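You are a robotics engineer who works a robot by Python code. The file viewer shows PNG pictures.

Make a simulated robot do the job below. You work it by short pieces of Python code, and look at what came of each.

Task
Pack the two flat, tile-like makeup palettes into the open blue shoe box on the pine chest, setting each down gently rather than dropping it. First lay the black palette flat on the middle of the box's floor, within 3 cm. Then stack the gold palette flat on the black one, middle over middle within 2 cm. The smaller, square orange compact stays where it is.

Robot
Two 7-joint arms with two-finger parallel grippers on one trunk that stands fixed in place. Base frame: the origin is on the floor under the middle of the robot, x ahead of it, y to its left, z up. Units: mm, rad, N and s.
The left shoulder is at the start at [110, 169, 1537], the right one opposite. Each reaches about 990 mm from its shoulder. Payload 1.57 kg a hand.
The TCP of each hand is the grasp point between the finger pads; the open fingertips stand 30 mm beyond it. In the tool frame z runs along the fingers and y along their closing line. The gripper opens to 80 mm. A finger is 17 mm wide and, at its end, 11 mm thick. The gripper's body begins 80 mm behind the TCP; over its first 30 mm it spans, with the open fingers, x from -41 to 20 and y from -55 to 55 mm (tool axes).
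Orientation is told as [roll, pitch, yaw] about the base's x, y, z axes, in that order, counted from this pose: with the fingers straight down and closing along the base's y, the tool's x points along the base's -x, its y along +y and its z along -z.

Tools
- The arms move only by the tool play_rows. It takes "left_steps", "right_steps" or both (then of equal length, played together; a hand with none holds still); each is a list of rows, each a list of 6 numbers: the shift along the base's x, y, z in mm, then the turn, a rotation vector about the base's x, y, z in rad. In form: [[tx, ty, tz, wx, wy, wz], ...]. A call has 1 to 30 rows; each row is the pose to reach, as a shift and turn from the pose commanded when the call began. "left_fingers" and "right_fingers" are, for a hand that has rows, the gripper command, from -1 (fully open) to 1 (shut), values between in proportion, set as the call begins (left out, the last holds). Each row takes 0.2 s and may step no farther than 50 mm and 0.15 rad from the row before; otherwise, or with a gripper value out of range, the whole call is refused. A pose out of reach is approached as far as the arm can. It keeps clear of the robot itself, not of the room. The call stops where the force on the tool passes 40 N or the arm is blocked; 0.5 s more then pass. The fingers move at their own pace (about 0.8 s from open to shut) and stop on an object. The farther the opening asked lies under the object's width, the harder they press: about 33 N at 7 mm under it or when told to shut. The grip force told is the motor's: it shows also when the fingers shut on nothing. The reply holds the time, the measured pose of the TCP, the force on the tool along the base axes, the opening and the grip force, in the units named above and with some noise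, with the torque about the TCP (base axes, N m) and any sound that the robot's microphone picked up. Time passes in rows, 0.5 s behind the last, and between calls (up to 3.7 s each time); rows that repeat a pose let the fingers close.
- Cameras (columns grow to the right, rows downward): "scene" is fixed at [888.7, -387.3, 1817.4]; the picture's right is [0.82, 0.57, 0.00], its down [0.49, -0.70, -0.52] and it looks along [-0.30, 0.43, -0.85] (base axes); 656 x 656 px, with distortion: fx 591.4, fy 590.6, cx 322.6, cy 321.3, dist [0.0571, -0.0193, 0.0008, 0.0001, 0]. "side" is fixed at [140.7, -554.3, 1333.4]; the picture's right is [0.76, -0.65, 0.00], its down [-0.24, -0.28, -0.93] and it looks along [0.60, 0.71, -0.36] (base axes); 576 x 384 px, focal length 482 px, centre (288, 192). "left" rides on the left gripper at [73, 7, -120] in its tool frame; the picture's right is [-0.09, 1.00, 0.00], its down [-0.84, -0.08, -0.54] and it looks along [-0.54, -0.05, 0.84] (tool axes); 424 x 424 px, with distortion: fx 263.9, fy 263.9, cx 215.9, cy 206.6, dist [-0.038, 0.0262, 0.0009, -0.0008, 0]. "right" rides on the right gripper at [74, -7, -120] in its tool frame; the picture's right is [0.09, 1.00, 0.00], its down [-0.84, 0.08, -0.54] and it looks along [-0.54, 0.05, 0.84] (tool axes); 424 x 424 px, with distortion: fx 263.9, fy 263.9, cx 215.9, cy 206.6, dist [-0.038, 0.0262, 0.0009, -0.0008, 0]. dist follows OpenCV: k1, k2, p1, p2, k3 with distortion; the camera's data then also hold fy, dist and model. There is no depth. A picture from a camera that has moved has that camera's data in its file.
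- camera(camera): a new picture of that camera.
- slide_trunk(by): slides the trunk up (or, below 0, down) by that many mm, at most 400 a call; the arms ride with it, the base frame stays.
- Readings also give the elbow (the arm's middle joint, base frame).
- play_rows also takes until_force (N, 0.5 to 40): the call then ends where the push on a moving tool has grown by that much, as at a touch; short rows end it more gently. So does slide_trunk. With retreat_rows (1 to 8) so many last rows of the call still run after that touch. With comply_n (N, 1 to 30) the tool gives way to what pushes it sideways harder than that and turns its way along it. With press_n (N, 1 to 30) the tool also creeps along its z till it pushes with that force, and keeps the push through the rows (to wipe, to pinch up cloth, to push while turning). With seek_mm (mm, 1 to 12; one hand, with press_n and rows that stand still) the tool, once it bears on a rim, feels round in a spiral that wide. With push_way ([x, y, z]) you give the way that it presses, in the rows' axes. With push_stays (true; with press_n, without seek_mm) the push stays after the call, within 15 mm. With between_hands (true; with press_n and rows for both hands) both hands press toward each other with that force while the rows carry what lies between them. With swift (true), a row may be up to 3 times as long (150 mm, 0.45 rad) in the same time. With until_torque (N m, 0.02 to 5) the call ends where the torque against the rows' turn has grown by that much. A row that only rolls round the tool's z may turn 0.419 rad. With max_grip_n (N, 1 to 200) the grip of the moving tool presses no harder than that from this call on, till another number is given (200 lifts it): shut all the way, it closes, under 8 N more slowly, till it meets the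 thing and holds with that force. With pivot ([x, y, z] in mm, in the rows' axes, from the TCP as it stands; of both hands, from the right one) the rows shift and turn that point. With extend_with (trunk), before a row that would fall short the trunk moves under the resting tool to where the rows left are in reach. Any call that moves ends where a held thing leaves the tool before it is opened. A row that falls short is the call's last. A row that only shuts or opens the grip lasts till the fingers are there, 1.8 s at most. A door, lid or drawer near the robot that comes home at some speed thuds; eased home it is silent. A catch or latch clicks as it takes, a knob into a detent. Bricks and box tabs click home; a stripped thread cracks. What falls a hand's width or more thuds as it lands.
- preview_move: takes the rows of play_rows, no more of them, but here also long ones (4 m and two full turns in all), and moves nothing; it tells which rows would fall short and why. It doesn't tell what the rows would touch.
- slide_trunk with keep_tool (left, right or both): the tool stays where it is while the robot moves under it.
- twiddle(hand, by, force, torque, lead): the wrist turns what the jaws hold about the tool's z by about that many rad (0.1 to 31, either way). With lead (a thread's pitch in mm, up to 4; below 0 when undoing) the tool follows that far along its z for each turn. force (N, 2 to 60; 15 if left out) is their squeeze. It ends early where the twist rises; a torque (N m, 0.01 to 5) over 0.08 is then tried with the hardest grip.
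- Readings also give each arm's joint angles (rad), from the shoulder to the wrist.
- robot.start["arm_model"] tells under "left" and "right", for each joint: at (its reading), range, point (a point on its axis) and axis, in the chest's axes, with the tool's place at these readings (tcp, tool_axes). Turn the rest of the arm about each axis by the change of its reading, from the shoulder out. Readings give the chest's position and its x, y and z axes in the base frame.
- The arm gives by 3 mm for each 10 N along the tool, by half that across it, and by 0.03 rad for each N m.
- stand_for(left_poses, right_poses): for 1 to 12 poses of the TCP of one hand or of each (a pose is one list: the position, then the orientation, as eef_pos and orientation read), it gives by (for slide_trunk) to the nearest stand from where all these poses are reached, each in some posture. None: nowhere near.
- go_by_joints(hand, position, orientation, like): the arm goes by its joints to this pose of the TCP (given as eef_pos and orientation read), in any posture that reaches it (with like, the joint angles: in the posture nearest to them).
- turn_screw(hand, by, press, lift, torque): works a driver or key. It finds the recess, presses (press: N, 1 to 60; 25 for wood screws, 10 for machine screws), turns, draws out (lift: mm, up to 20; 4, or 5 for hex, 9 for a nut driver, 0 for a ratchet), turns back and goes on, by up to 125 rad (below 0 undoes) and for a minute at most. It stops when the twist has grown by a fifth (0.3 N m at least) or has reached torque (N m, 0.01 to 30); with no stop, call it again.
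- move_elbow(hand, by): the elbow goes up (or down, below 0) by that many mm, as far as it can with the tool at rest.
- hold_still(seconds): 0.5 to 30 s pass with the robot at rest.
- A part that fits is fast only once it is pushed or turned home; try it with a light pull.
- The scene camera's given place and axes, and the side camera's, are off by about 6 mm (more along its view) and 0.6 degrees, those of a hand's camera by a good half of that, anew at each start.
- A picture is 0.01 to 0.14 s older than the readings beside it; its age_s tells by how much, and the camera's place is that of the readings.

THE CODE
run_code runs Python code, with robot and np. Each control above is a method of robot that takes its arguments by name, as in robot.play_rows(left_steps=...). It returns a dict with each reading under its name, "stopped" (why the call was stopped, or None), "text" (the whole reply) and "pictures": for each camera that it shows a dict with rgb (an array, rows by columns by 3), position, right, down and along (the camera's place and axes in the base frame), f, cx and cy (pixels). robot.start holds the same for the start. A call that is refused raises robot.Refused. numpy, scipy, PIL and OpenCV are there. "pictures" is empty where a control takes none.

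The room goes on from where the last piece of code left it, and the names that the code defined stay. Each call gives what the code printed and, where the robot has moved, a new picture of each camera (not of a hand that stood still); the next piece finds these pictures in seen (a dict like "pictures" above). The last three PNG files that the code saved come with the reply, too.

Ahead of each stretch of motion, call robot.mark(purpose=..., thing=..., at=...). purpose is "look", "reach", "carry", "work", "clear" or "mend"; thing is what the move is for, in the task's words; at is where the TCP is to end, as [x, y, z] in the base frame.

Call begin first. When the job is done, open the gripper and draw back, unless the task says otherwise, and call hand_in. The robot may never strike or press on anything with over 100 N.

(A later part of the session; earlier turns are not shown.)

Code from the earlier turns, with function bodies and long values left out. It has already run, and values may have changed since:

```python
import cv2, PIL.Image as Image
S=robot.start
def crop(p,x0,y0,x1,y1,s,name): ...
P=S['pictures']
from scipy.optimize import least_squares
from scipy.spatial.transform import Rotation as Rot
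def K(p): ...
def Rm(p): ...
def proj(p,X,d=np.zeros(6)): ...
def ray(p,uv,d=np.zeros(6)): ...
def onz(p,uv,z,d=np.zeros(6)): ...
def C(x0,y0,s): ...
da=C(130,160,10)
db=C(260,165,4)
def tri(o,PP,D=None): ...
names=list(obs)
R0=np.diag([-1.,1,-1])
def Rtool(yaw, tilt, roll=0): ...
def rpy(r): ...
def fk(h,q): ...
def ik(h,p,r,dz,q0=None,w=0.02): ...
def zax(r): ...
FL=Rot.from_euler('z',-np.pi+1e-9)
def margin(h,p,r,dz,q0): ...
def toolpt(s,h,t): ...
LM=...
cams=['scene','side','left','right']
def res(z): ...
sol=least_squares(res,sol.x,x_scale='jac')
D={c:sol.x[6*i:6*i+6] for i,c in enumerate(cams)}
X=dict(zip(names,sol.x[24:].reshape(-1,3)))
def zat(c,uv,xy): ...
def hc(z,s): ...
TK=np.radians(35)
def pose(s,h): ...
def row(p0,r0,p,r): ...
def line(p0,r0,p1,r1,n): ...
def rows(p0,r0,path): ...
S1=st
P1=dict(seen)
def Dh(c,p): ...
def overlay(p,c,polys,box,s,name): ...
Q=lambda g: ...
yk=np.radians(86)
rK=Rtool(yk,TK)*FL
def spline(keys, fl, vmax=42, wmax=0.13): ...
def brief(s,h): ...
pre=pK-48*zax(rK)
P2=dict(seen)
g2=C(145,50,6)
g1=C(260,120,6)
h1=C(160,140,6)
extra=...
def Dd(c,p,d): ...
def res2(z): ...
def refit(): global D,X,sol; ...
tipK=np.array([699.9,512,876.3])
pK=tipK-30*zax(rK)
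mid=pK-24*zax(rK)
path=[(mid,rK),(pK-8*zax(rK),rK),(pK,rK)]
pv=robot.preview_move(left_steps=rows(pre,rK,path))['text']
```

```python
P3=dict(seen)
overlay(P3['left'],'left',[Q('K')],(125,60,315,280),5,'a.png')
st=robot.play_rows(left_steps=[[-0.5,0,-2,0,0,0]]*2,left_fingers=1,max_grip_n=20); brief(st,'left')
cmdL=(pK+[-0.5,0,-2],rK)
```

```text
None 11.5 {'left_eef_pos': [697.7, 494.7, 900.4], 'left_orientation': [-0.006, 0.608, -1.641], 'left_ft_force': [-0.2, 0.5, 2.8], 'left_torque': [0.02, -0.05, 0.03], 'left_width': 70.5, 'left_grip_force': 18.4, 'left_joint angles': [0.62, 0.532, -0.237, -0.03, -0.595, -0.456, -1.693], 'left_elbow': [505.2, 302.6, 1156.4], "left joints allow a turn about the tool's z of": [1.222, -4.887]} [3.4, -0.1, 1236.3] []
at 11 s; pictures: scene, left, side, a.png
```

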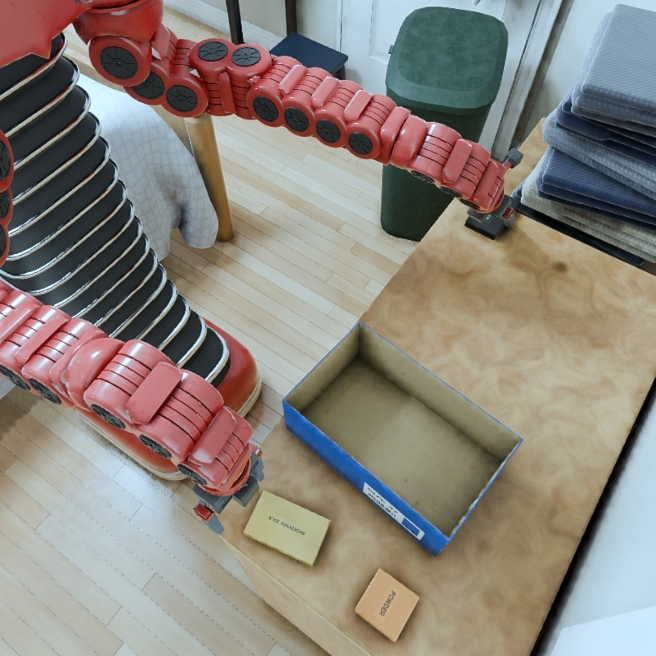

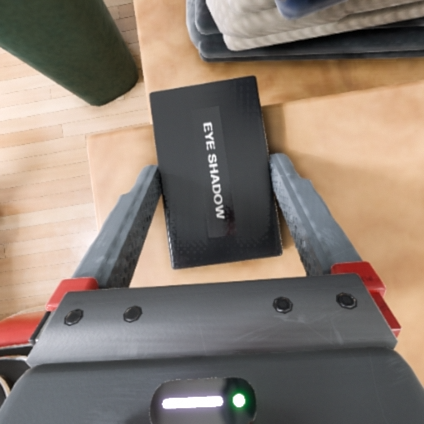

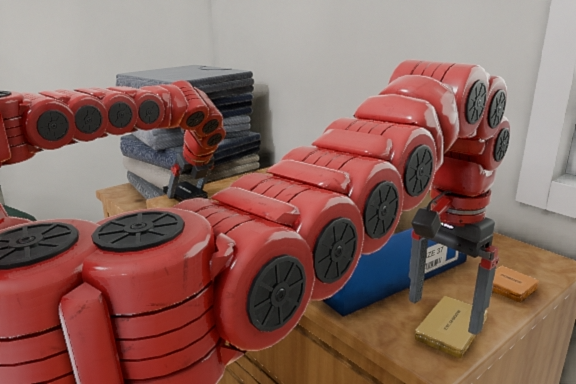

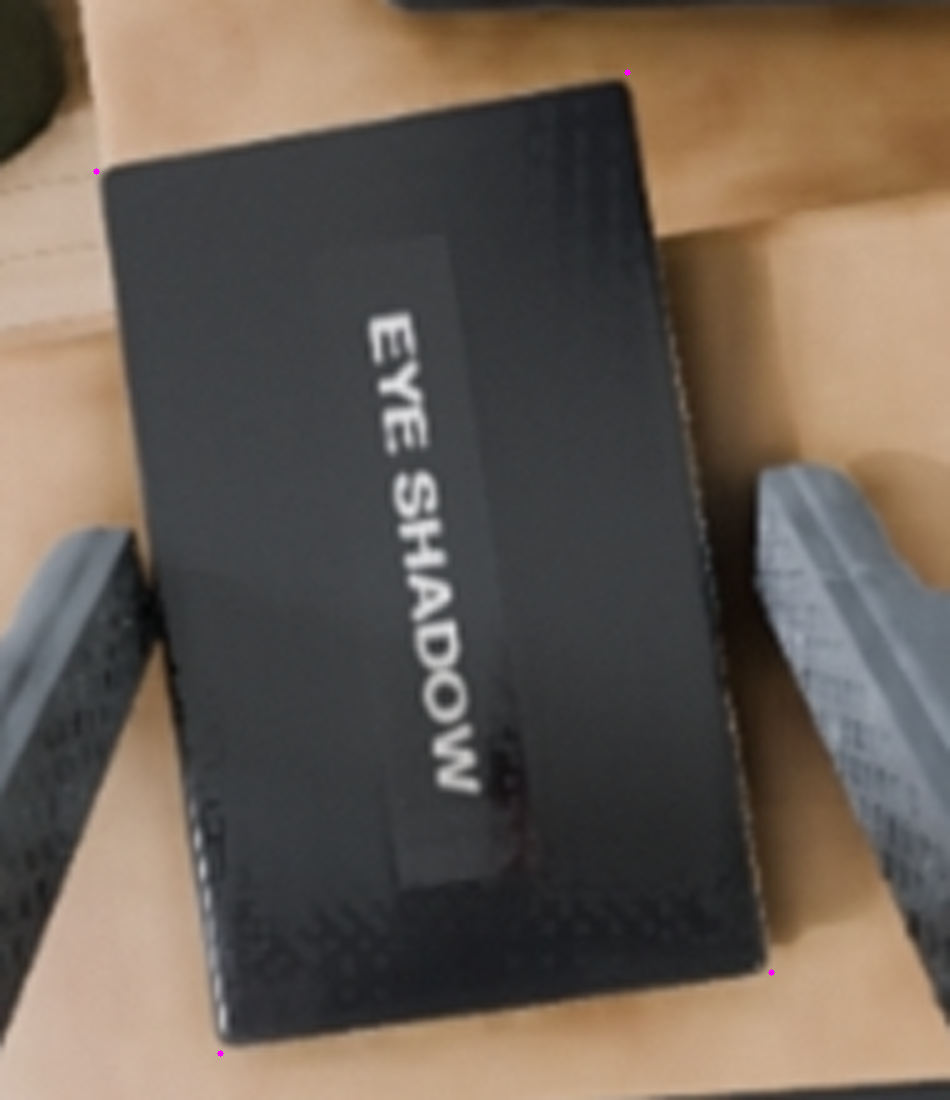

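```python
c=robot.camera(camera='left'); print(c['text']); P4=c['pictures']
overlay(P4['left'],'left',[Q('K')],(125,60,315,280),5,'a.png')
Bc=np.array([793.6,-39.3]); yb=np.radians(-6.3)
tip0=cmdL[0]+30*zax(rK); print(tip0)
keysK=[[*tip0,yk,TK],[698,500,915,yk-0.02,TK],[740,350,985,np.radians(56),TK],[785,160,1020,np.radians(24),TK],[795,0,1020,yb+0.09,TK],[Bc[0]+1.5,Bc[1],985,yb,TK],[Bc[0]+1.5,Bc[1],945,yb,TK]]
cK=spline(keysK,True,vmax=38); print(len(cK))
print(robot.preview_move(left_steps=rows(*cmdL,cK+[(cK[-1][0]-[0,0,68],cK[-1][1])]))['text'])
q=np.array(st['left_joint angles'])
for p,r in cK:
    q,e=ik('left',p,r,-215,q); print((p+30*zax(r)).round(),q,round(e,1))
```

```text
taken
[699.4 512.  874.3]
22
every row is in reach
[698. 509. 891.] [ 0.464  0.443 -0.127  0.121 -0.641 -0.534 -1.96 ] 1.2
[698. 503. 910.] [ 0.559  0.426 -0.216  0.172 -0.728 -0.587 -2.038] 0.0
[699. 488. 929.] [ 0.612  0.416 -0.284  0.206 -0.81  -0.619 -2.116] 0.0
[705. 466. 944.] [ 0.644  0.408 -0.345  0.231 -0.883 -0.636 -2.203] 0.0
[713. 440. 956.] [ 0.663  0.401 -0.4    0.248 -0.944 -0.645 -2.291] 0.0
[722. 411. 967.] [ 0.673  0.396 -0.45   0.26  -0.989 -0.648 -2.374] 0.0
[732. 380. 977.] [ 0.677  0.393 -0.494  0.268 -1.017 -0.648 -2.449] 0.0
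[741. 346. 986.] [ 0.673  0.392 -0.532  0.272 -1.03  -0.648 -2.513] 0.0
[751. 312. 995.] [ 0.661  0.396 -0.558  0.272 -1.021 -0.649 -2.561] 0.0
[ 761.  276. 1004.] [ 0.64   0.403 -0.573  0.27  -0.986 -0.649 -2.598] 0.0
[ 770.  239. 1012.] [ 0.612  0.413 -0.579  0.267 -0.935 -0.648 -2.628] 0.0
[ 779.  202. 1018.] [ 0.58   0.421 -0.579  0.263 -0.878 -0.646 -2.658] 0.0
[ 785.  164. 1020.] [ 0.548  0.426 -0.58   0.26  -0.826 -0.642 -2.689] 0.0
[ 788.  127. 1020.] [ 0.516  0.43  -0.58   0.256 -0.776 -0.635 -2.723] 0.0
[ 791.   91. 1020.] [ 0.477  0.435 -0.571  0.252 -0.715 -0.628 -2.755] 0.0
[ 793.   56. 1020.] [ 0.432  0.441 -0.554  0.248 -0.647 -0.622 -2.785] 0.0
[ 795.   23. 1020.] [ 0.38   0.449 -0.53   0.243 -0.576 -0.615 -2.811] 0.0
[ 795.   -7. 1019.] [ 0.325  0.455 -0.504  0.237 -0.514 -0.607 -2.833] 0.0
[ 795.  -30. 1003.] [ 0.281  0.448 -0.486  0.231 -0.496 -0.59  -2.853] 0.0
[795. -39. 982.] [ 0.26   0.432 -0.479  0.228 -0.511 -0.572 -2.867] 0.0
[795. -39. 962.] [ 0.256  0.415 -0.479  0.226 -0.541 -0.557 -2.876] 0.0
[795. -39. 945.] [ 0.25   0.402 -0.476  0.225 -0.559 -0.544 -2.882] 0.0
at 11 s; pictures: scene, side, a.png
```

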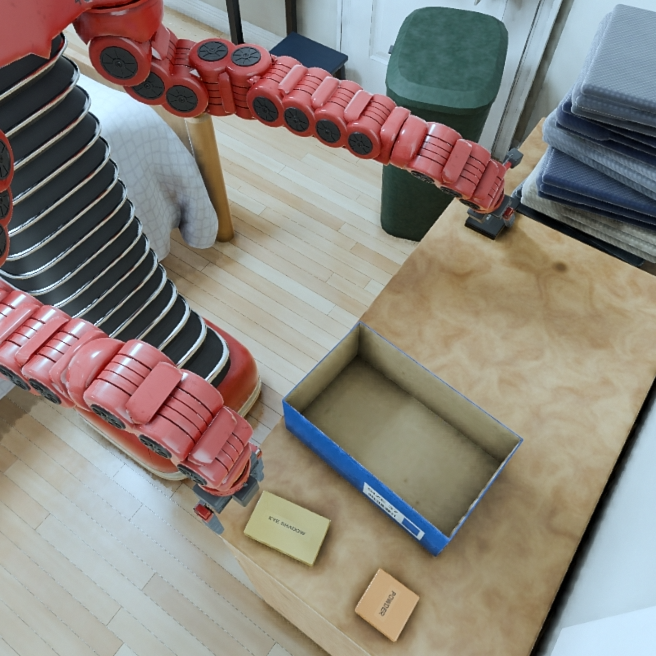

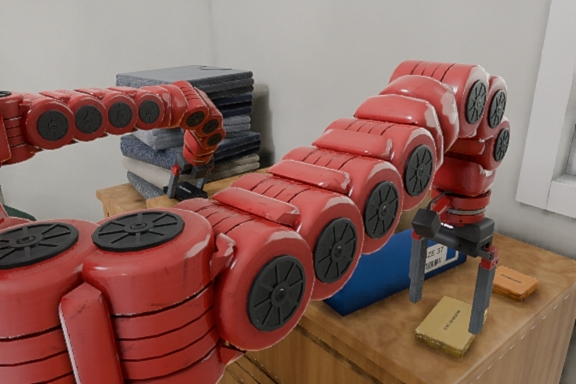

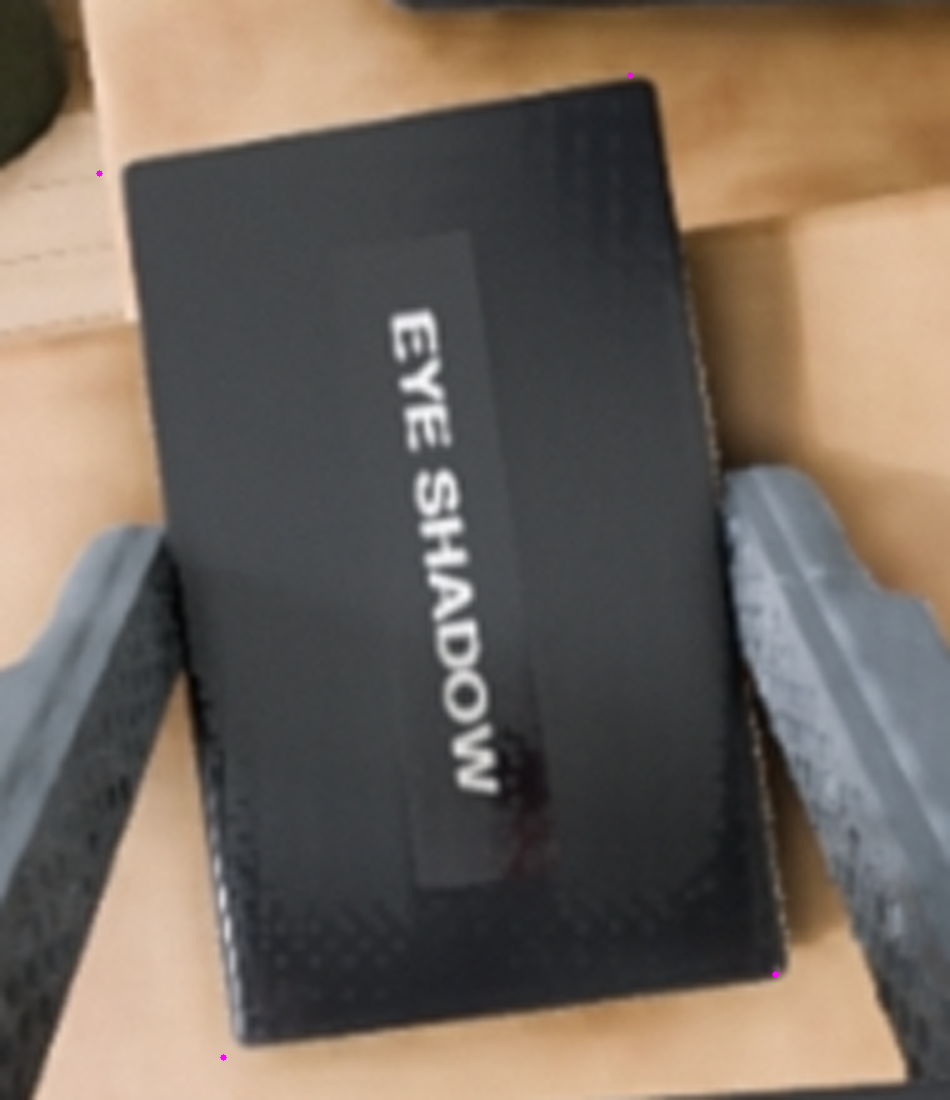

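```python
ybK=yb-np.radians(2)
rKb=Rtool(ybK,TK)*FL
robot.mark(purpose='carry',thing='black palette',at=(np.array([Bc[0]+1.5,Bc[1],879])-30*zax(rKb)).tolist())
keysK=[[*tip0,yk,TK],[698,500,915,yk-0.02,TK],[740,350,985,np.radians(56),TK],[785,160,1020,np.radians(23),TK],[795,0,1020,ybK+0.09,TK],[Bc[0]+1.5,Bc[1],985,ybK,TK],[Bc[0]+1.5,Bc[1],935,ybK,TK]]
cK=spline(keysK,True,vmax=38)
pv=robot.preview_move(left_steps=rows(*cmdL,cK+[(cK[-1][0]-[0,0,60],cK[-1][1])]))['text']; print(pv)
assert 'every row' in pv
st=robot.play_rows(left_steps=rows(*cmdL,cK[:2])); brief(st,'left'); cmdL=cK[1]
pic=st['pictures']['left'] if 'left' in st['pictures'] else robot.camera(camera='left')['pictures']['left']
m0=P4['left']['rgb'][68:275,145:290].mean(2)<95; m1=pic['rgb'][68:275,145:290].mean(2)<95
iou=(m0&m1).sum()/(m0|m1).sum(); print('iou',iou)
Image.fromarray(pic['rgb']).save('a.png')
if st['stopped'] is None and 66<st['left_width']<72 and iou>0.88:
    st=robot.play_rows(left_steps=rows(*cmdL,cK[2:])); brief(st,'left'); cmdL=cK[-1]; print(cmdL[0],rpy(cmdL[1]))
```

```text
every row is in reach
None 12.6 {'left_eef_pos': [695.8, 485.6, 935.3], 'left_orientation': [-0.008, 0.609, -1.66], 'left_ft_force': [0.4, 0.4, -1.0], 'left_torque': [0.01, 0.01, -0.02], 'left_width': 70.5, 'left_grip_force': 17.6, 'left_joint angles': [0.78, 0.555, -0.356, -0.014, -0.539, -0.499, -1.709], 'left_elbow': [491.9, 305.6, 1174.2], "left joints allow a turn about the tool's z of": [1.222, -5.061]} [4.5, 0.8, 1224.8] []
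iou 0.9209559678244292
stopped in row 6 (left hand): the held thing left the tool; the commanded pose is now the measured one 14.4 {'left_eef_pos': [727.7, 345.3, 1006.8], 'left_orientation': [0.001, 0.608, -2.135], 'left_ft_force': [1.1, -0.2, 0.2], 'left_torque': [-0.03, 0.0, 0.01], 'left_width': 42.8, 'left_grip_force': 0.0, 'left_joint angles': [1.019, 0.541, -0.637, 0.084, -0.531, -0.565, -2.004], 'left_elbow': [457.5, 251.0, 1186.1], "left joints allow a turn about the tool's z of": [1.047, -5.411]} [4.0, 0.6, 1224.5] []
[778.073 -36.816 959.575] [7.002076696238646e-10, 0.6108652381980155, 2.9967303268950385]
at 15 s; pictures: scene, left, side, a.png
```

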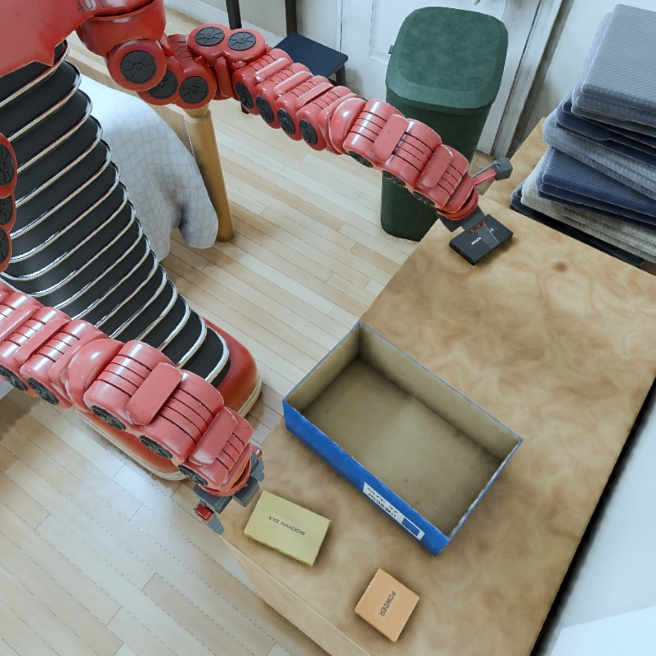

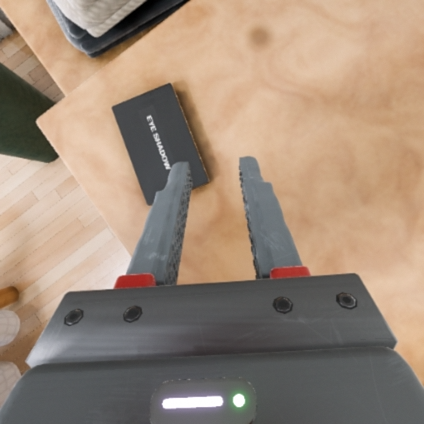

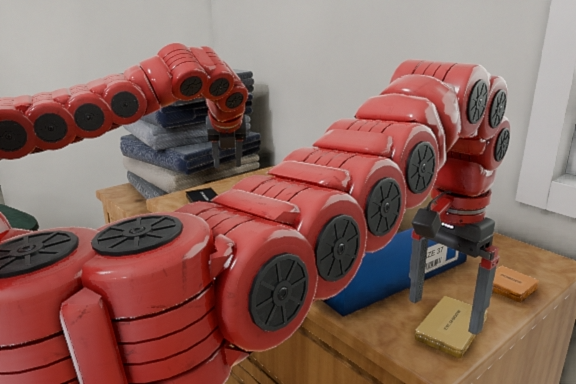

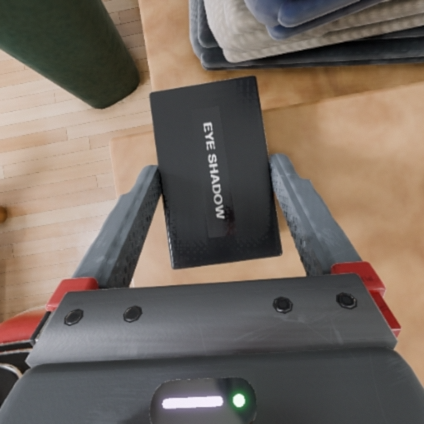

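```python
print(st['text'])
cmdL=pose(st,'left'); P5=dict(seen)
crop(P5['left'],90,65,240,225,6,'a.png')
crop(P5['scene'],435,195,535,280,9,'b.png')
crop(P5['side'],165,170,245,220,10,'c.png')
```

```text
clock: 14.4
left_eef_pos: [727.7, 345.3, 1006.8]
left_orientation: [0.001, 0.608, -2.135]
left_ft_force: [1.1, -0.2, 0.2]
left_torque: [-0.03, 0.0, 0.01]
left_width: 42.8
left_grip_force: 0.0
left_joint angles: [1.019, 0.541, -0.637, 0.084, -0.531, -0.565, -2.004]
left_elbow: [457.5, 251.0, 1186.1]
right_eef_pos: [659.9, -268.6, 971.2]
right_orientation: [0.0, 0.003, -0.002]
right_ft_force: [0.3, -1.1, -1.1]
right_torque: [-0.02, 0.01, -0.05]
right_width: 80.0
right_grip_force: 0.1
right_joint angles: [0.984, 0.56, -0.529, 0.086, 0.106, -0.654, 0.115]
right_elbow: [464.8, -293.1, 1207.0]
left joints allow a turn about the tool's z of: [1.047, -5.411]
trunk travel left (down, up): [-625.0, 265.0]
chest position: [4.0, 0.6, 1224.5]
chest axes: [[1.0, 0.0001, -0.0033], [-0.0001, 1.0, -0.0001], [0.0033, 0.0001, 1.0]]
stopped in row 6 (left hand): the held thing left the tool; the commanded pose is now the measured one
at 15 s; pictures: a.png, b.png, c.png
```

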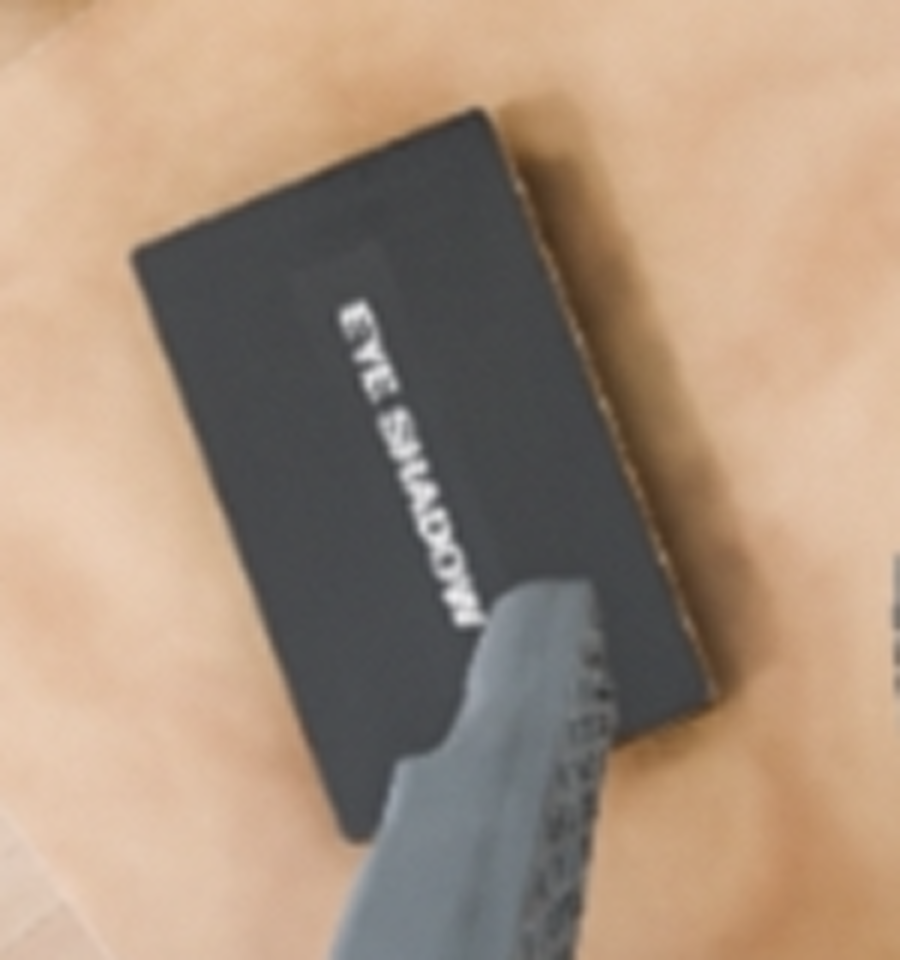

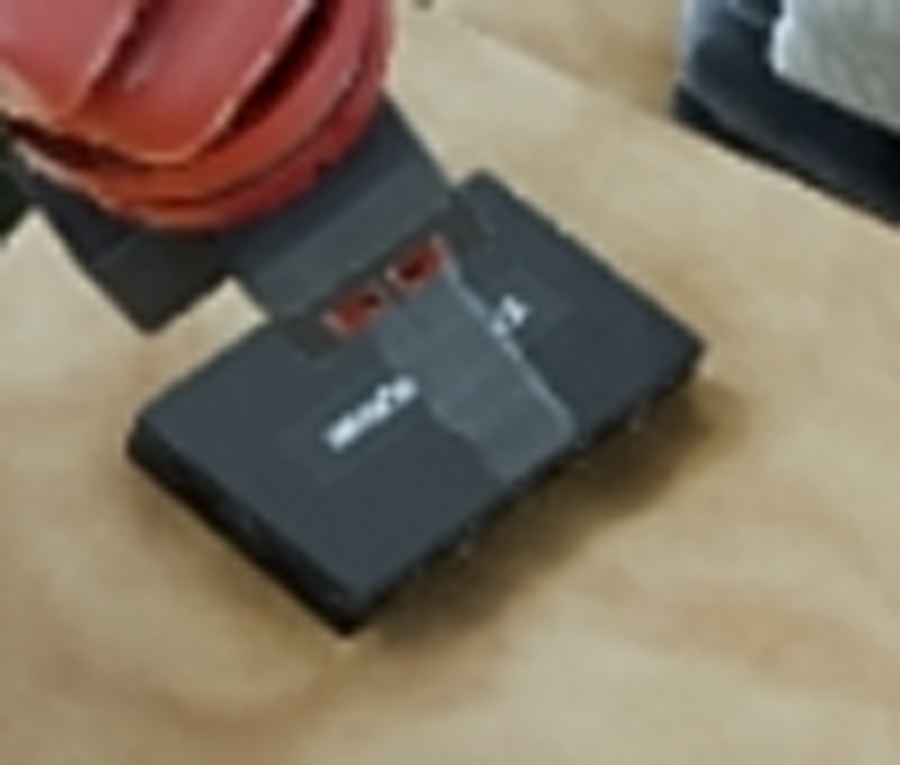

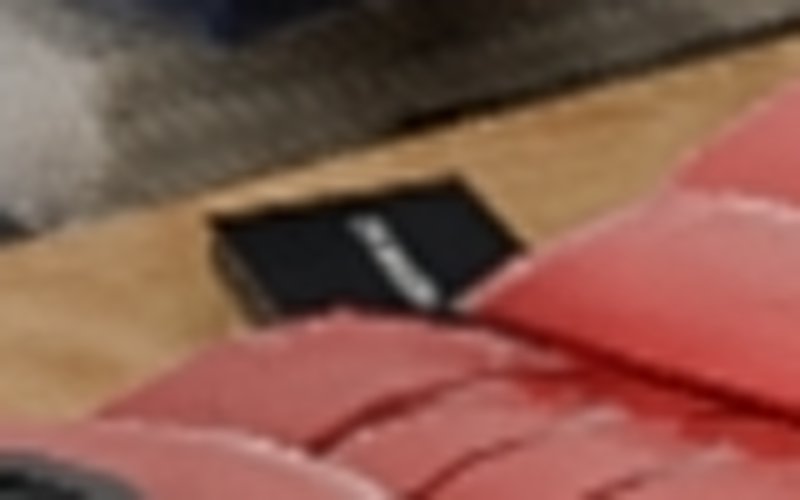

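```python
a5=C(90,65,6); b5=C(435,195,9); c5=C(165,170,10)
o5={'nl':{'left':a5(128,254),'scene':b5(486,167),'side':c5(207,215)},'fl':{'left':a5(484,102),'scene':b5(710,346),'side':c5(460,175)},'fr':{'left':a5(720,704),'scene':b5(355,603)},'nr':{'left':a5(345,852),'scene':b5(130,418)}}
D5={c:Dh(c,P5[c]) for c in P5}
for k,o in o5.items(): print(k,tri(o,P5,D5),[onz(P5[c],uv,884,D5[c])[:2].round(1) for c,uv in o.items()])
def fitrect(p,c,uvs,L,W,x0,free=False):
    loc=np.array([[L/2,W/2,0],[L/2,-W/2,0],[-L/2,-W/2,0],[-L/2,W/2,0]])
    def f(z):
        r=Rot.from_euler('zyx',[0,z[4],z[5]]) if free else Rot.identity()
        return (proj(p,z[:3]+(Rot.from_euler('z',z[3])*r).apply(loc),Dh(c,p))-np.array(uvs)).ravel()
    s=least_squares(f,list(x0)+([0,0] if free else []),x_scale='jac'); return s.x[:3],np.degrees(s.x[3:]),s.fun.round(1)
print(fitrect(P5['left'],'left',[o5[k]['left'] for k in o5],113.5,68.7,[710,430,884,1.2]))
g=C(125,60,5)
print('P3',fitrect(P3['left'],'left',[g(99,171),g(628,76),g(770,969),g(222,1050)],113.5,68.7,[700,510,884,1.57]))
print('P4',fitrect(P4['left'],'left',[g(121,163),g(653,74),g(790,975),g(234,1050)],113.5,68.7,[700,510,884,1.57]))
print('P2',fitrect(P2['left'],'left',[e[3] for e in extra[:4]],113.5,68.7,[700,510,884,1.57]))
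im=P4['left']['rgb'][140:230,130:310].astype(float)/255
Image.fromarray(cv2.resize((im**0.55*255).astype(np.uint8),None,fx=7,fy=7,interpolation=cv2.INTER_CUBIC)).save('a.png')
im=pic['rgb'][140:230,130:310].astype(float)/255
Image.fromarray(cv2.resize((im**0.55*255).astype(np.uint8),None,fx=7,fy=7,interpolation=cv2.INTER_CUBIC)).save('b.png')
```

```text
nl [696.531 496.982 884.596] [array([696.4, 495.5]), array([697. , 499.4]), array([696.6, 498.7])]
fl [762.047 479.276 884.   ] [array([762.5, 477.6]), array([762.6, 480.1]), array([761.3, 480.7])]
fr [731.659 367.235 886.967] [array([731.9, 367.7]), array([731. , 369.6])]
nr [665.457 386.362 884.965] [array([664.9, 386.6]), array([665.6, 387.1])]
(array([713.972, 431.533, 884.829]), array([74.251]), array([-0.4, -0.3,  0.2,  0.2, -0.2,  0.2,  0.4, -0.1]))
P3 (array([699.66 , 510.528, 883.154]), array([90.011]), array([-0.2, -0.2, -0.1,  0.2,  0.1,  0.3,  0.2, -0.3]))
P4 (array([701.832, 510.506, 884.277]), array([89.386]), array([-0.4, -0.2,  0.1,  0.1, -0.1,  0.2,  0.4, -0.2]))
P2 (array([699.907, 510.218, 884.632]), array([90.024]), array([-0.3, -0.3,  0. ,  0.1, -0.4,  0.3,  0.6, -0.1]))
at 15 s; pictures: a.png, b.png
```

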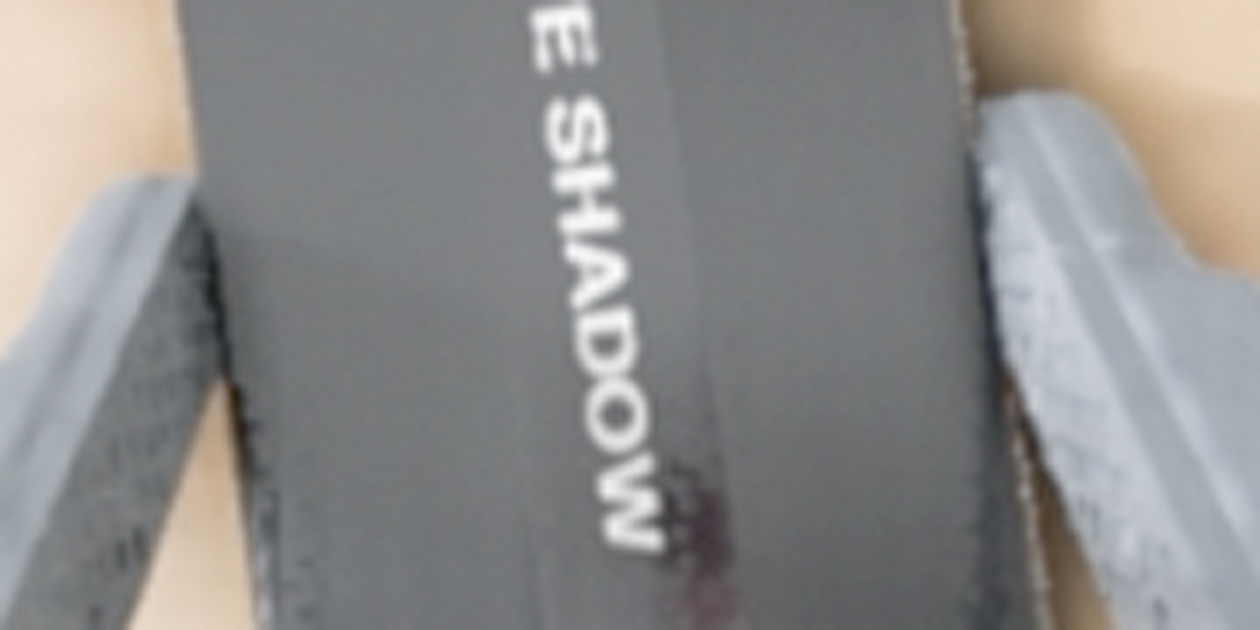

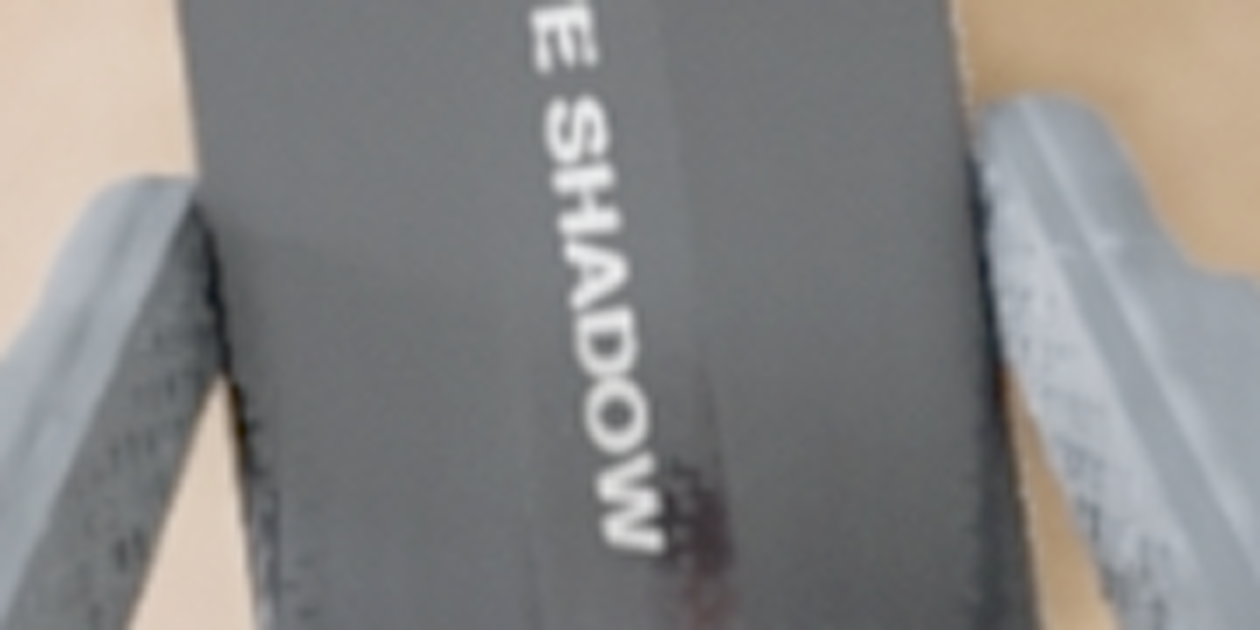

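```python
def camtool(p,pos,ori):
    Rt=Rot.from_euler('xyz',ori).as_matrix()@R0
    return Rt.T@(p['position']-np.array(pos)),p['position']-np.array(pos)-Rt@[73,7,-120],Rt.T@p['along']
print(camtool(P['left'],S['left_eef_pos'],S['left_orientation']))
print(camtool(P1['left'],S1['left_eef_pos'],S1['left_orientation']))
print(camtool(P2['left'],[691.2, 462.5, 943.7],[-0.005, 0.608, -1.641]))
print(camtool(P3['left'],[698.7, 494.8, 902.7],[-0.005, 0.608, -1.643]))
print(camtool(P4['left'],[697.7, 494.7, 900.4],[-0.006, 0.608, -1.641]))
print(camtool(P5['left'],st['left_eef_pos'],st['left_orientation']))
yk2=np.radians(74.4)
def carryK(tip,T):
    return spline([[*tip,yk2,T],[tip[0]+2,tip[1]-18,908,yk2-0.05,T],[748,300,945,np.radians(45),T],[768,170,1003,np.radians(18),T],[778,10,1008,yb+0.10,T],[Bc[0],Bc[1]+3,975,yb,T],[Bc[0]+2,Bc[1],925,yb,T]],True,vmax=32,wmax=0.11)
for tl in (22,24,26,28):
    T=np.radians(tl); r=Rtool(yk2,T)*FL; tip=np.array([714,433,874.]); p=tip-30*zax(r)
    cc=carryK(tip,T)
    path=line(*cmdL,p-35*zax(r),r,4)+[(p,r)]+cc+[(cc[-1][0]-[0,0,52],cc[-1][1])]
    print(tl,len(path),robot.preview_move(left_steps=rows(*cmdL,path[:30]))['text'])
```

```text
(array([  71.1  ,    5.82 , -119.694]), array([ 1.9  , -1.18 , -0.307]), array([-0.539, -0.052,  0.841]))
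(array([  72.142,    5.779, -120.762]), array([ 0.86 , -1.22 ,  0.761]), array([-0.539, -0.05 ,  0.841]))
(array([  72.296,    7.662, -119.927]), array([ 0.623, -0.58 , -0.465]), array([-0.541, -0.048,  0.84 ]))
(array([  70.984,    8.533, -119.139]), array([ 1.441, -1.266, -1.865]), array([-0.54, -0.05,  0.84]))
(array([  72.331,    8.776, -120.893]), array([ 1.703, -1.175,  0.342]), array([-0.538, -0.048,  0.842]))
(array([  71.021,    8.354, -120.888]), array([ 0.003, -2.526, -0.4  ]), array([-0.541, -0.053,  0.84 ]))
22 29 every row is in reach
24 29 every row is in reach
26 29 every row is in reach
28 29 every row is in reach
at 16 s; pictures: scene, left, side
```

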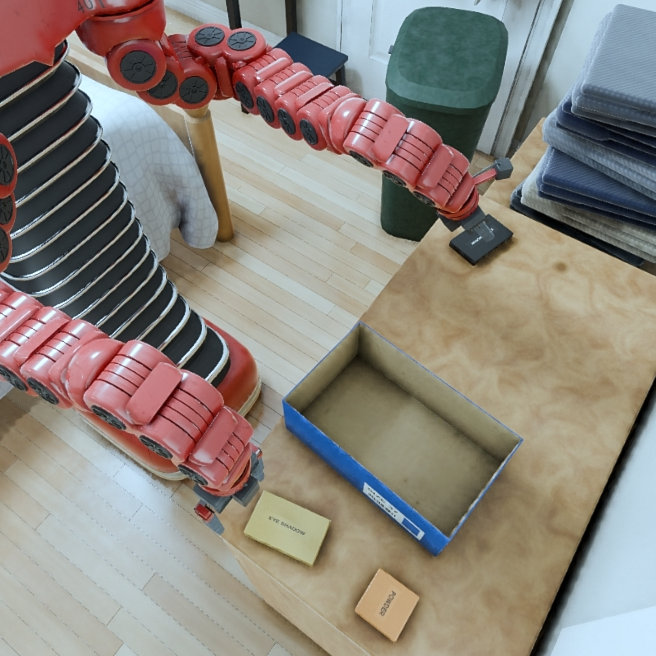

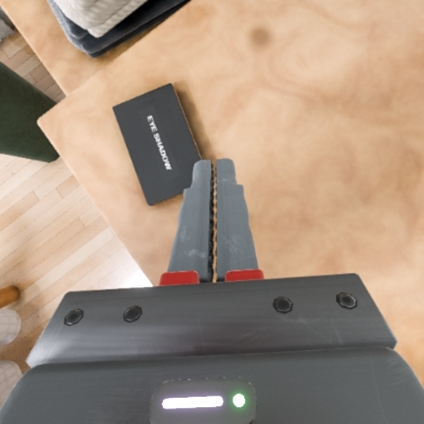

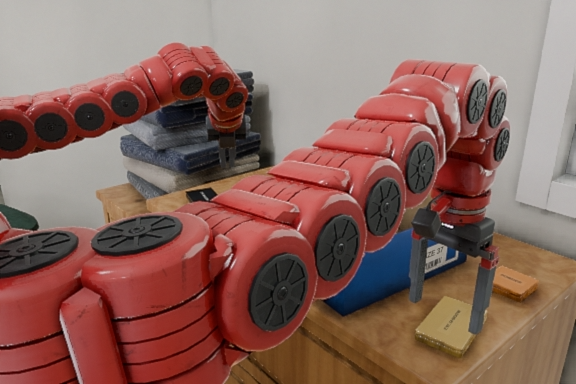

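```python
TK=np.radians(24); rK=Rtool(yk2,TK)*FL; tipK=np.array([711.5,434,874.]); pK=tipK-30*zax(rK); pre=pK-30*zax(rK)
robot.mark(purpose='mend',thing='black palette',at=pK.tolist())
st=robot.play_rows(left_steps=rows(*cmdL,line(*cmdL,pre,rK,7)),left_fingers=-1,max_grip_n=200); brief(st,'left'); cmdL=(pre,rK); print(pre,rpy(rK))
```

```text
None 17.8 {'left_eef_pos': [703.7, 408.8, 929.6], 'left_orientation': [-0.001, 0.418, -1.839], 'left_ft_force': [-0.5, -0.3, 0.2], 'left_torque': [-0.04, 0.0, 0.0], 'left_width': 79.5, 'left_grip_force': 0.0, 'left_joint angles': [0.859, 0.504, -0.436, 0.075, -0.456, -0.567, -1.918], 'left_elbow': [481.9, 292.9, 1156.9], "left joints allow a turn about the tool's z of": [1.047, -5.236]} [4.1, 0.6, 1224.5] []
[704.937 410.495 928.813] [4.452286317402354e-10, 0.418879020478639, -1.8430676890113755]
at 18 s; pictures: scene, left, side
```

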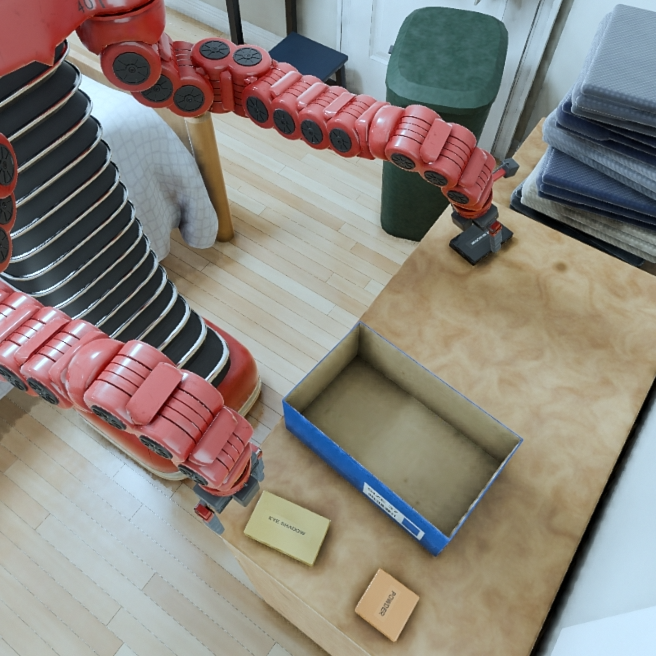

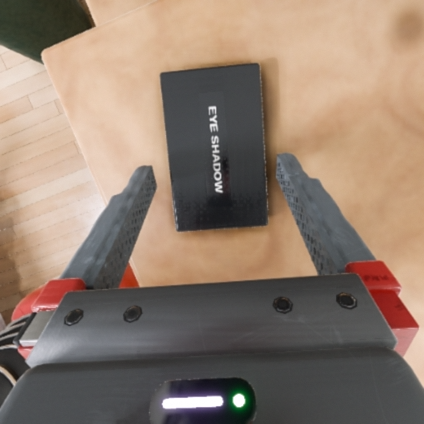

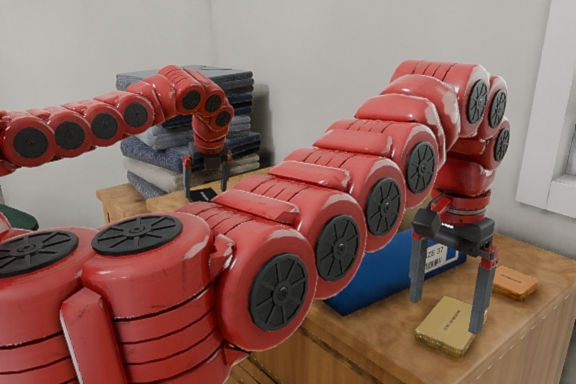

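```python
from scipy.ndimage import map_coordinates
P6=dict(seen)
def refine(p,uvs,rng=3.0,ch=None,span=(0.12,0.88)):
    im=p['rgb'].astype(float); im=im[...,0] if ch is None else ch(im)
    uvs=np.array(uvs,float); L=[]; c=uvs.mean(0)
    for i in range(4):
        a,b=uvs[i],uvs[(i+1)%4]; t=(b-a)/np.linalg.norm(b-a); n=np.array([t[1],-t[0]]); n*=np.sign(n@(a-c))
        pts=[]; s=np.arange(-rng,rng+.01,.1)
        for k in np.linspace(*span,40):
            q=a+(b-a)*k+s[:,None]*n; v=map_coordinates(im,[q[:,1],q[:,0]],order=3); pts.append(q[np.argmax(np.gradient(v))])
        vx,vy,x0,y0=cv2.fitLine(np.array(pts,np.float32),cv2.DIST_HUBER,0.3,.01,.01).ravel(); L.append(np.cross([x0,y0,1],[x0+100*vx,y0+100*vy,1]))
    o=[np.cross(L[i-1],L[i]) for i in range(4)]; return np.array([q[:2]/q[2] for q in o])
uv=refine(P6['left'],[(160,73),(260,62.5),(268.5,225),(176,232)]); print(uv)
fr=fitrect(P6['left'],'left',uv,113.5,68.7,[714,431,884,1.3]); print(fr)
print(fitrect(P6['left'],'left',uv,113.5,68.7,[714,431,884,1.3],True))
def toolfromcam(c,p):
    M=Rm(p).T@Rm(P[c]); Rt=M@Rot.from_euler('xyz',S[c+'_orientation']).as_matrix()@R0
    return p['position']+M@(np.array(S[c+'_eef_pos'])-P[c]['position']),Rt
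tp,Rt=toolfromcam('left',P6['left']); print(tp,tp-cmdL[0],np.degrees(np.arctan2(Rt[1,0],Rt[0,0])),Rt.T@(fr[0]-tp))
tp4,Rt4=toolfromcam('left',P4['left']); print(tp4,Rt4.T@(np.array([701.832, 510.506, 884.277])-tp4))
```

```text
[[159.066  71.958]
 [258.496  61.871]
 [267.379 224.977]
 [175.618 231.189]]
(array([715.536, 434.501, 884.222]), array([74.081]), array([-0.2, -0.1,  0.1,  0.2,  0. , -0.2,  0. ,  0.1]))
(array([715.484, 434.584, 884.276]), array([74.071,  0.237, -0.685]), array([-0.1,  0. ,  0.1,  0. ,  0.1, -0. , -0.1, -0.1]))
[708.287 409.962 931.202] [ 3.35  -0.533  2.389] 74.57245187759622 [ 4.195  0.332 53.33 ]
[701.362 495.029 902.06 ] [ 2.502 -0.615 23.439]
at 18 s; pictures: none, as the robot has not moved
```

```python
dy=np.radians(-0.5)
st=robot.play_rows(left_steps=[[2.4,7.5,-13,0,0,dy],[4.6,14.7,-26,0,0,dy]]+[[4.6,14.7,-26-1.2*k,0,0,dy] for k in range(1,8)],until_force=2.5); brief(st,'left')
```

```text
stopped in row 7 (left hand): the force on the tool changed by as much as was asked; the commanded pose now lies on the row's line, as far along as the tool got 20.6 {'left_eef_pos': [708.7, 424.5, 900.5], 'left_orientation': [0.0, 0.417, -1.849], 'left_ft_force': [-0.2, -1.5, 0.5], 'left_torque': [-0.06, 0.01, 0.01], 'left_width': 79.5, 'left_grip_force': 0.1, 'left_joint angles': [0.817, 0.504, -0.387, 0.045, -0.435, -0.522, -1.922], 'left_elbow': [482.5, 297.6, 1144.6], "left joints allow a turn about the tool's z of": [1.047, -5.236]} [4.9, 1.2, 1225.7] []
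at 21 s; pictures: scene, left, side
```

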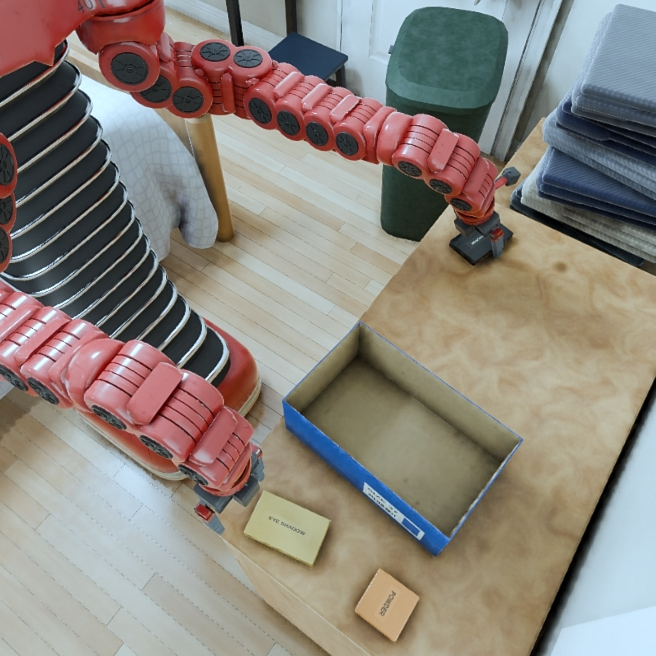

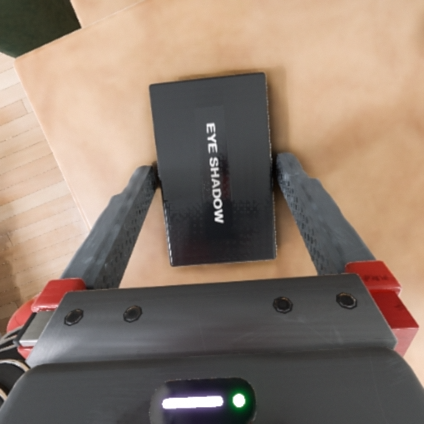

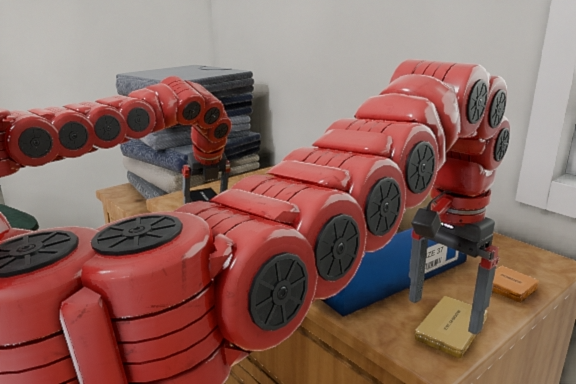

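```python
st=robot.play_rows(left_steps=[[0,0,0.4,0,0,0]]*2,left_fingers=1,max_grip_n=200); brief(st,'left')
P7=robot.camera(camera='left')['pictures']
uv7=refine(P7['left'],[(149,85),(265,72),(276,259),(171,266)])
fr=fitrect(P7['left'],'left',uv7,113.5,68.7,[714,431,884,1.3],True); print(uv7,fr)
tp,Rt=toolfromcam('left',P7['left']); print(tp,np.degrees(np.arctan2(Rt[1,0],Rt[0,0])),Rt.T@(fr[0]-tp))
im=P7['left']['rgb'][140:230,130:310].astype(float)/255
Image.fromarray(cv2.resize((im**0.55*255).astype(np.uint8),None,fx=7,fy=7,interpolation=cv2.INTER_CUBIC)).save('a.png')
```

```text
None 21.6 {'left_eef_pos': [708.3, 424.5, 900.5], 'left_orientation': [0.0, 0.417, -1.849], 'left_ft_force': [0.4, 0.0, -0.2], 'left_torque': [0.06, -0.07, -0.03], 'left_width': 69.3, 'left_grip_force': 32.3, 'left_joint angles': [0.822, 0.504, -0.391, 0.045, -0.436, -0.524, -1.922], 'left_elbow': [483.1, 300.5, 1144.2], "left joints allow a turn about the tool's z of": [1.047, -5.236]} [5.1, 1.3, 1225.7] []
[[146.236  84.034]
 [263.958  71.036]
 [275.405 258.579]
 [171.984 266.224]] (array([713.487, 434.063, 883.133]), array([74.591, -2.029, -0.45 ]), array([-0.1,  0.6,  0.4, -0.2,  0.2, -0.4, -0.6,  0. ]))
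[711.365 425.274 900.958] 74.13430056557615 [ 1.047 -0.412 19.955]
at 22 s; pictures: scene, left, side, a.png
```

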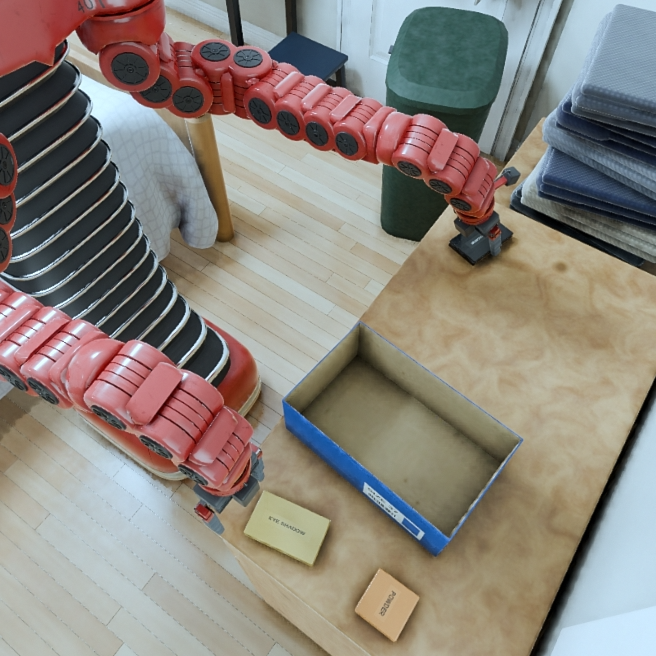

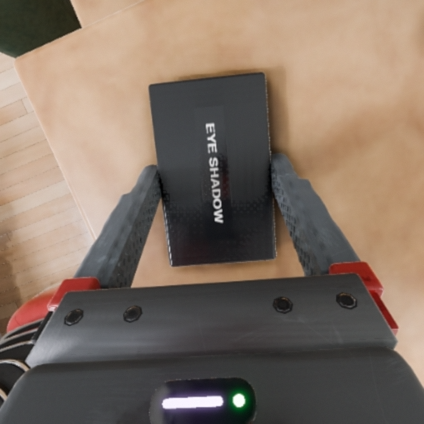

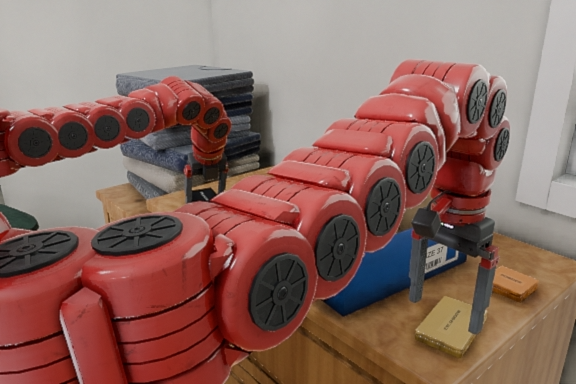

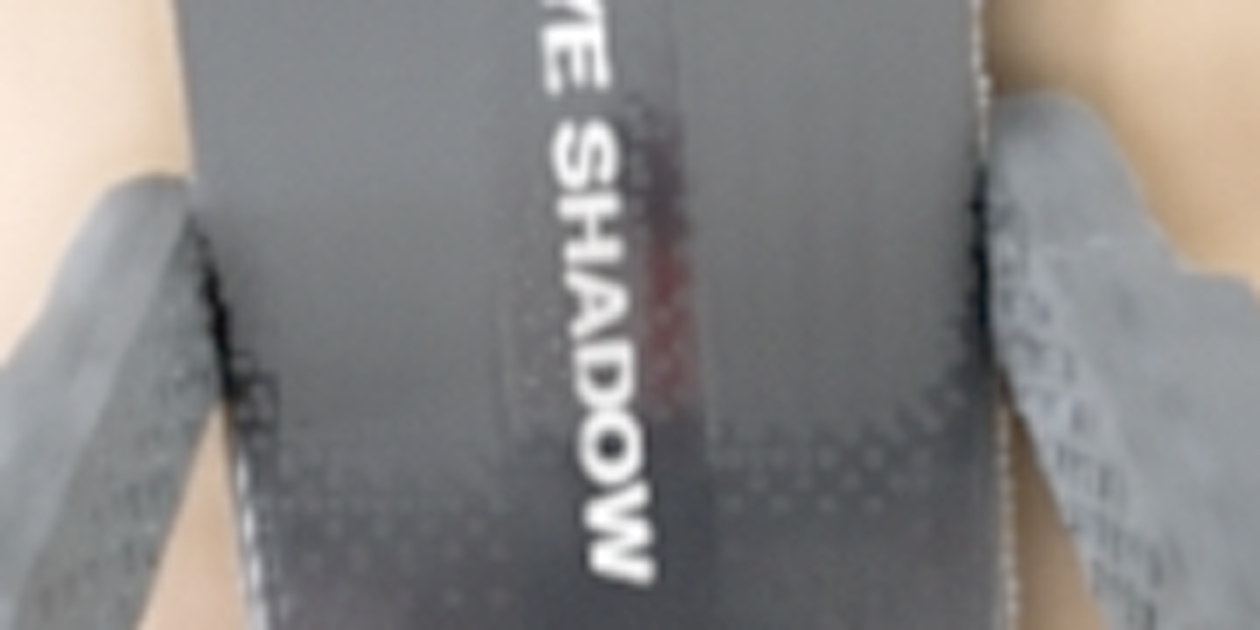

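```python
rK=Rtool(yk2+dy,TK)*FL; cmdL=(np.array(st['left_eef_pos']),rK); tip=cmdL[0]+30*zax(rK); T=TK; y0=yk2+dy
cK=spline([[*tip,y0,T],[tip[0]+1,tip[1]-14,900,y0-0.04,T],[745,300,940,np.radians(47),T],[766,170,1003,np.radians(20),T],[780,10,1008,yb+0.09,T],[793,-37,970,yb,T],[793.5,-39.8,895,yb,T]],True,vmax=29,wmax=0.10)
print(len(cK))
pv=robot.preview_move(left_steps=rows(*cmdL,(cK+[(cK[-1][0]-[0,0,22],cK[-1][1])])[-30:]))['text']; print(pv)
assert 'every row' in pv and len(cK)<=30
robot.mark(purpose='carry',thing='black palette',at=(cK[-1][0]-[0,0,19]).tolist())
st=robot.play_rows(left_steps=rows(*cmdL,cK)); brief(st,'left'); cmdL=cK[-1]; print(cmdL[0],rpy(cmdL[1]))
```

```text
26
every row is in reach
None 28.1 {'left_eef_pos': [781.8, -37.5, 922.1], 'left_orientation': [0.002, 0.422, 3.035], 'left_ft_force': [-0.8, 0.3, -1.0], 'left_torque': [-0.01, -0.02, -0.03], 'left_width': 69.3, 'left_grip_force': 33.1, 'left_joint angles': [0.131, 0.545, -0.321, 0.003, -0.133, -0.415, -2.712], 'left_elbow': [507.1, 63.3, 1176.5], "left joints allow a turn about the tool's z of": [0.175, -5.934]} [3.4, -2.4, 1228.0] []
[781.372 -38.461 922.406] [4.452289648071428e-10, 0.41887902047863923, 3.0316369118087865]
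at 28 s; pictures: scene, left, side
```

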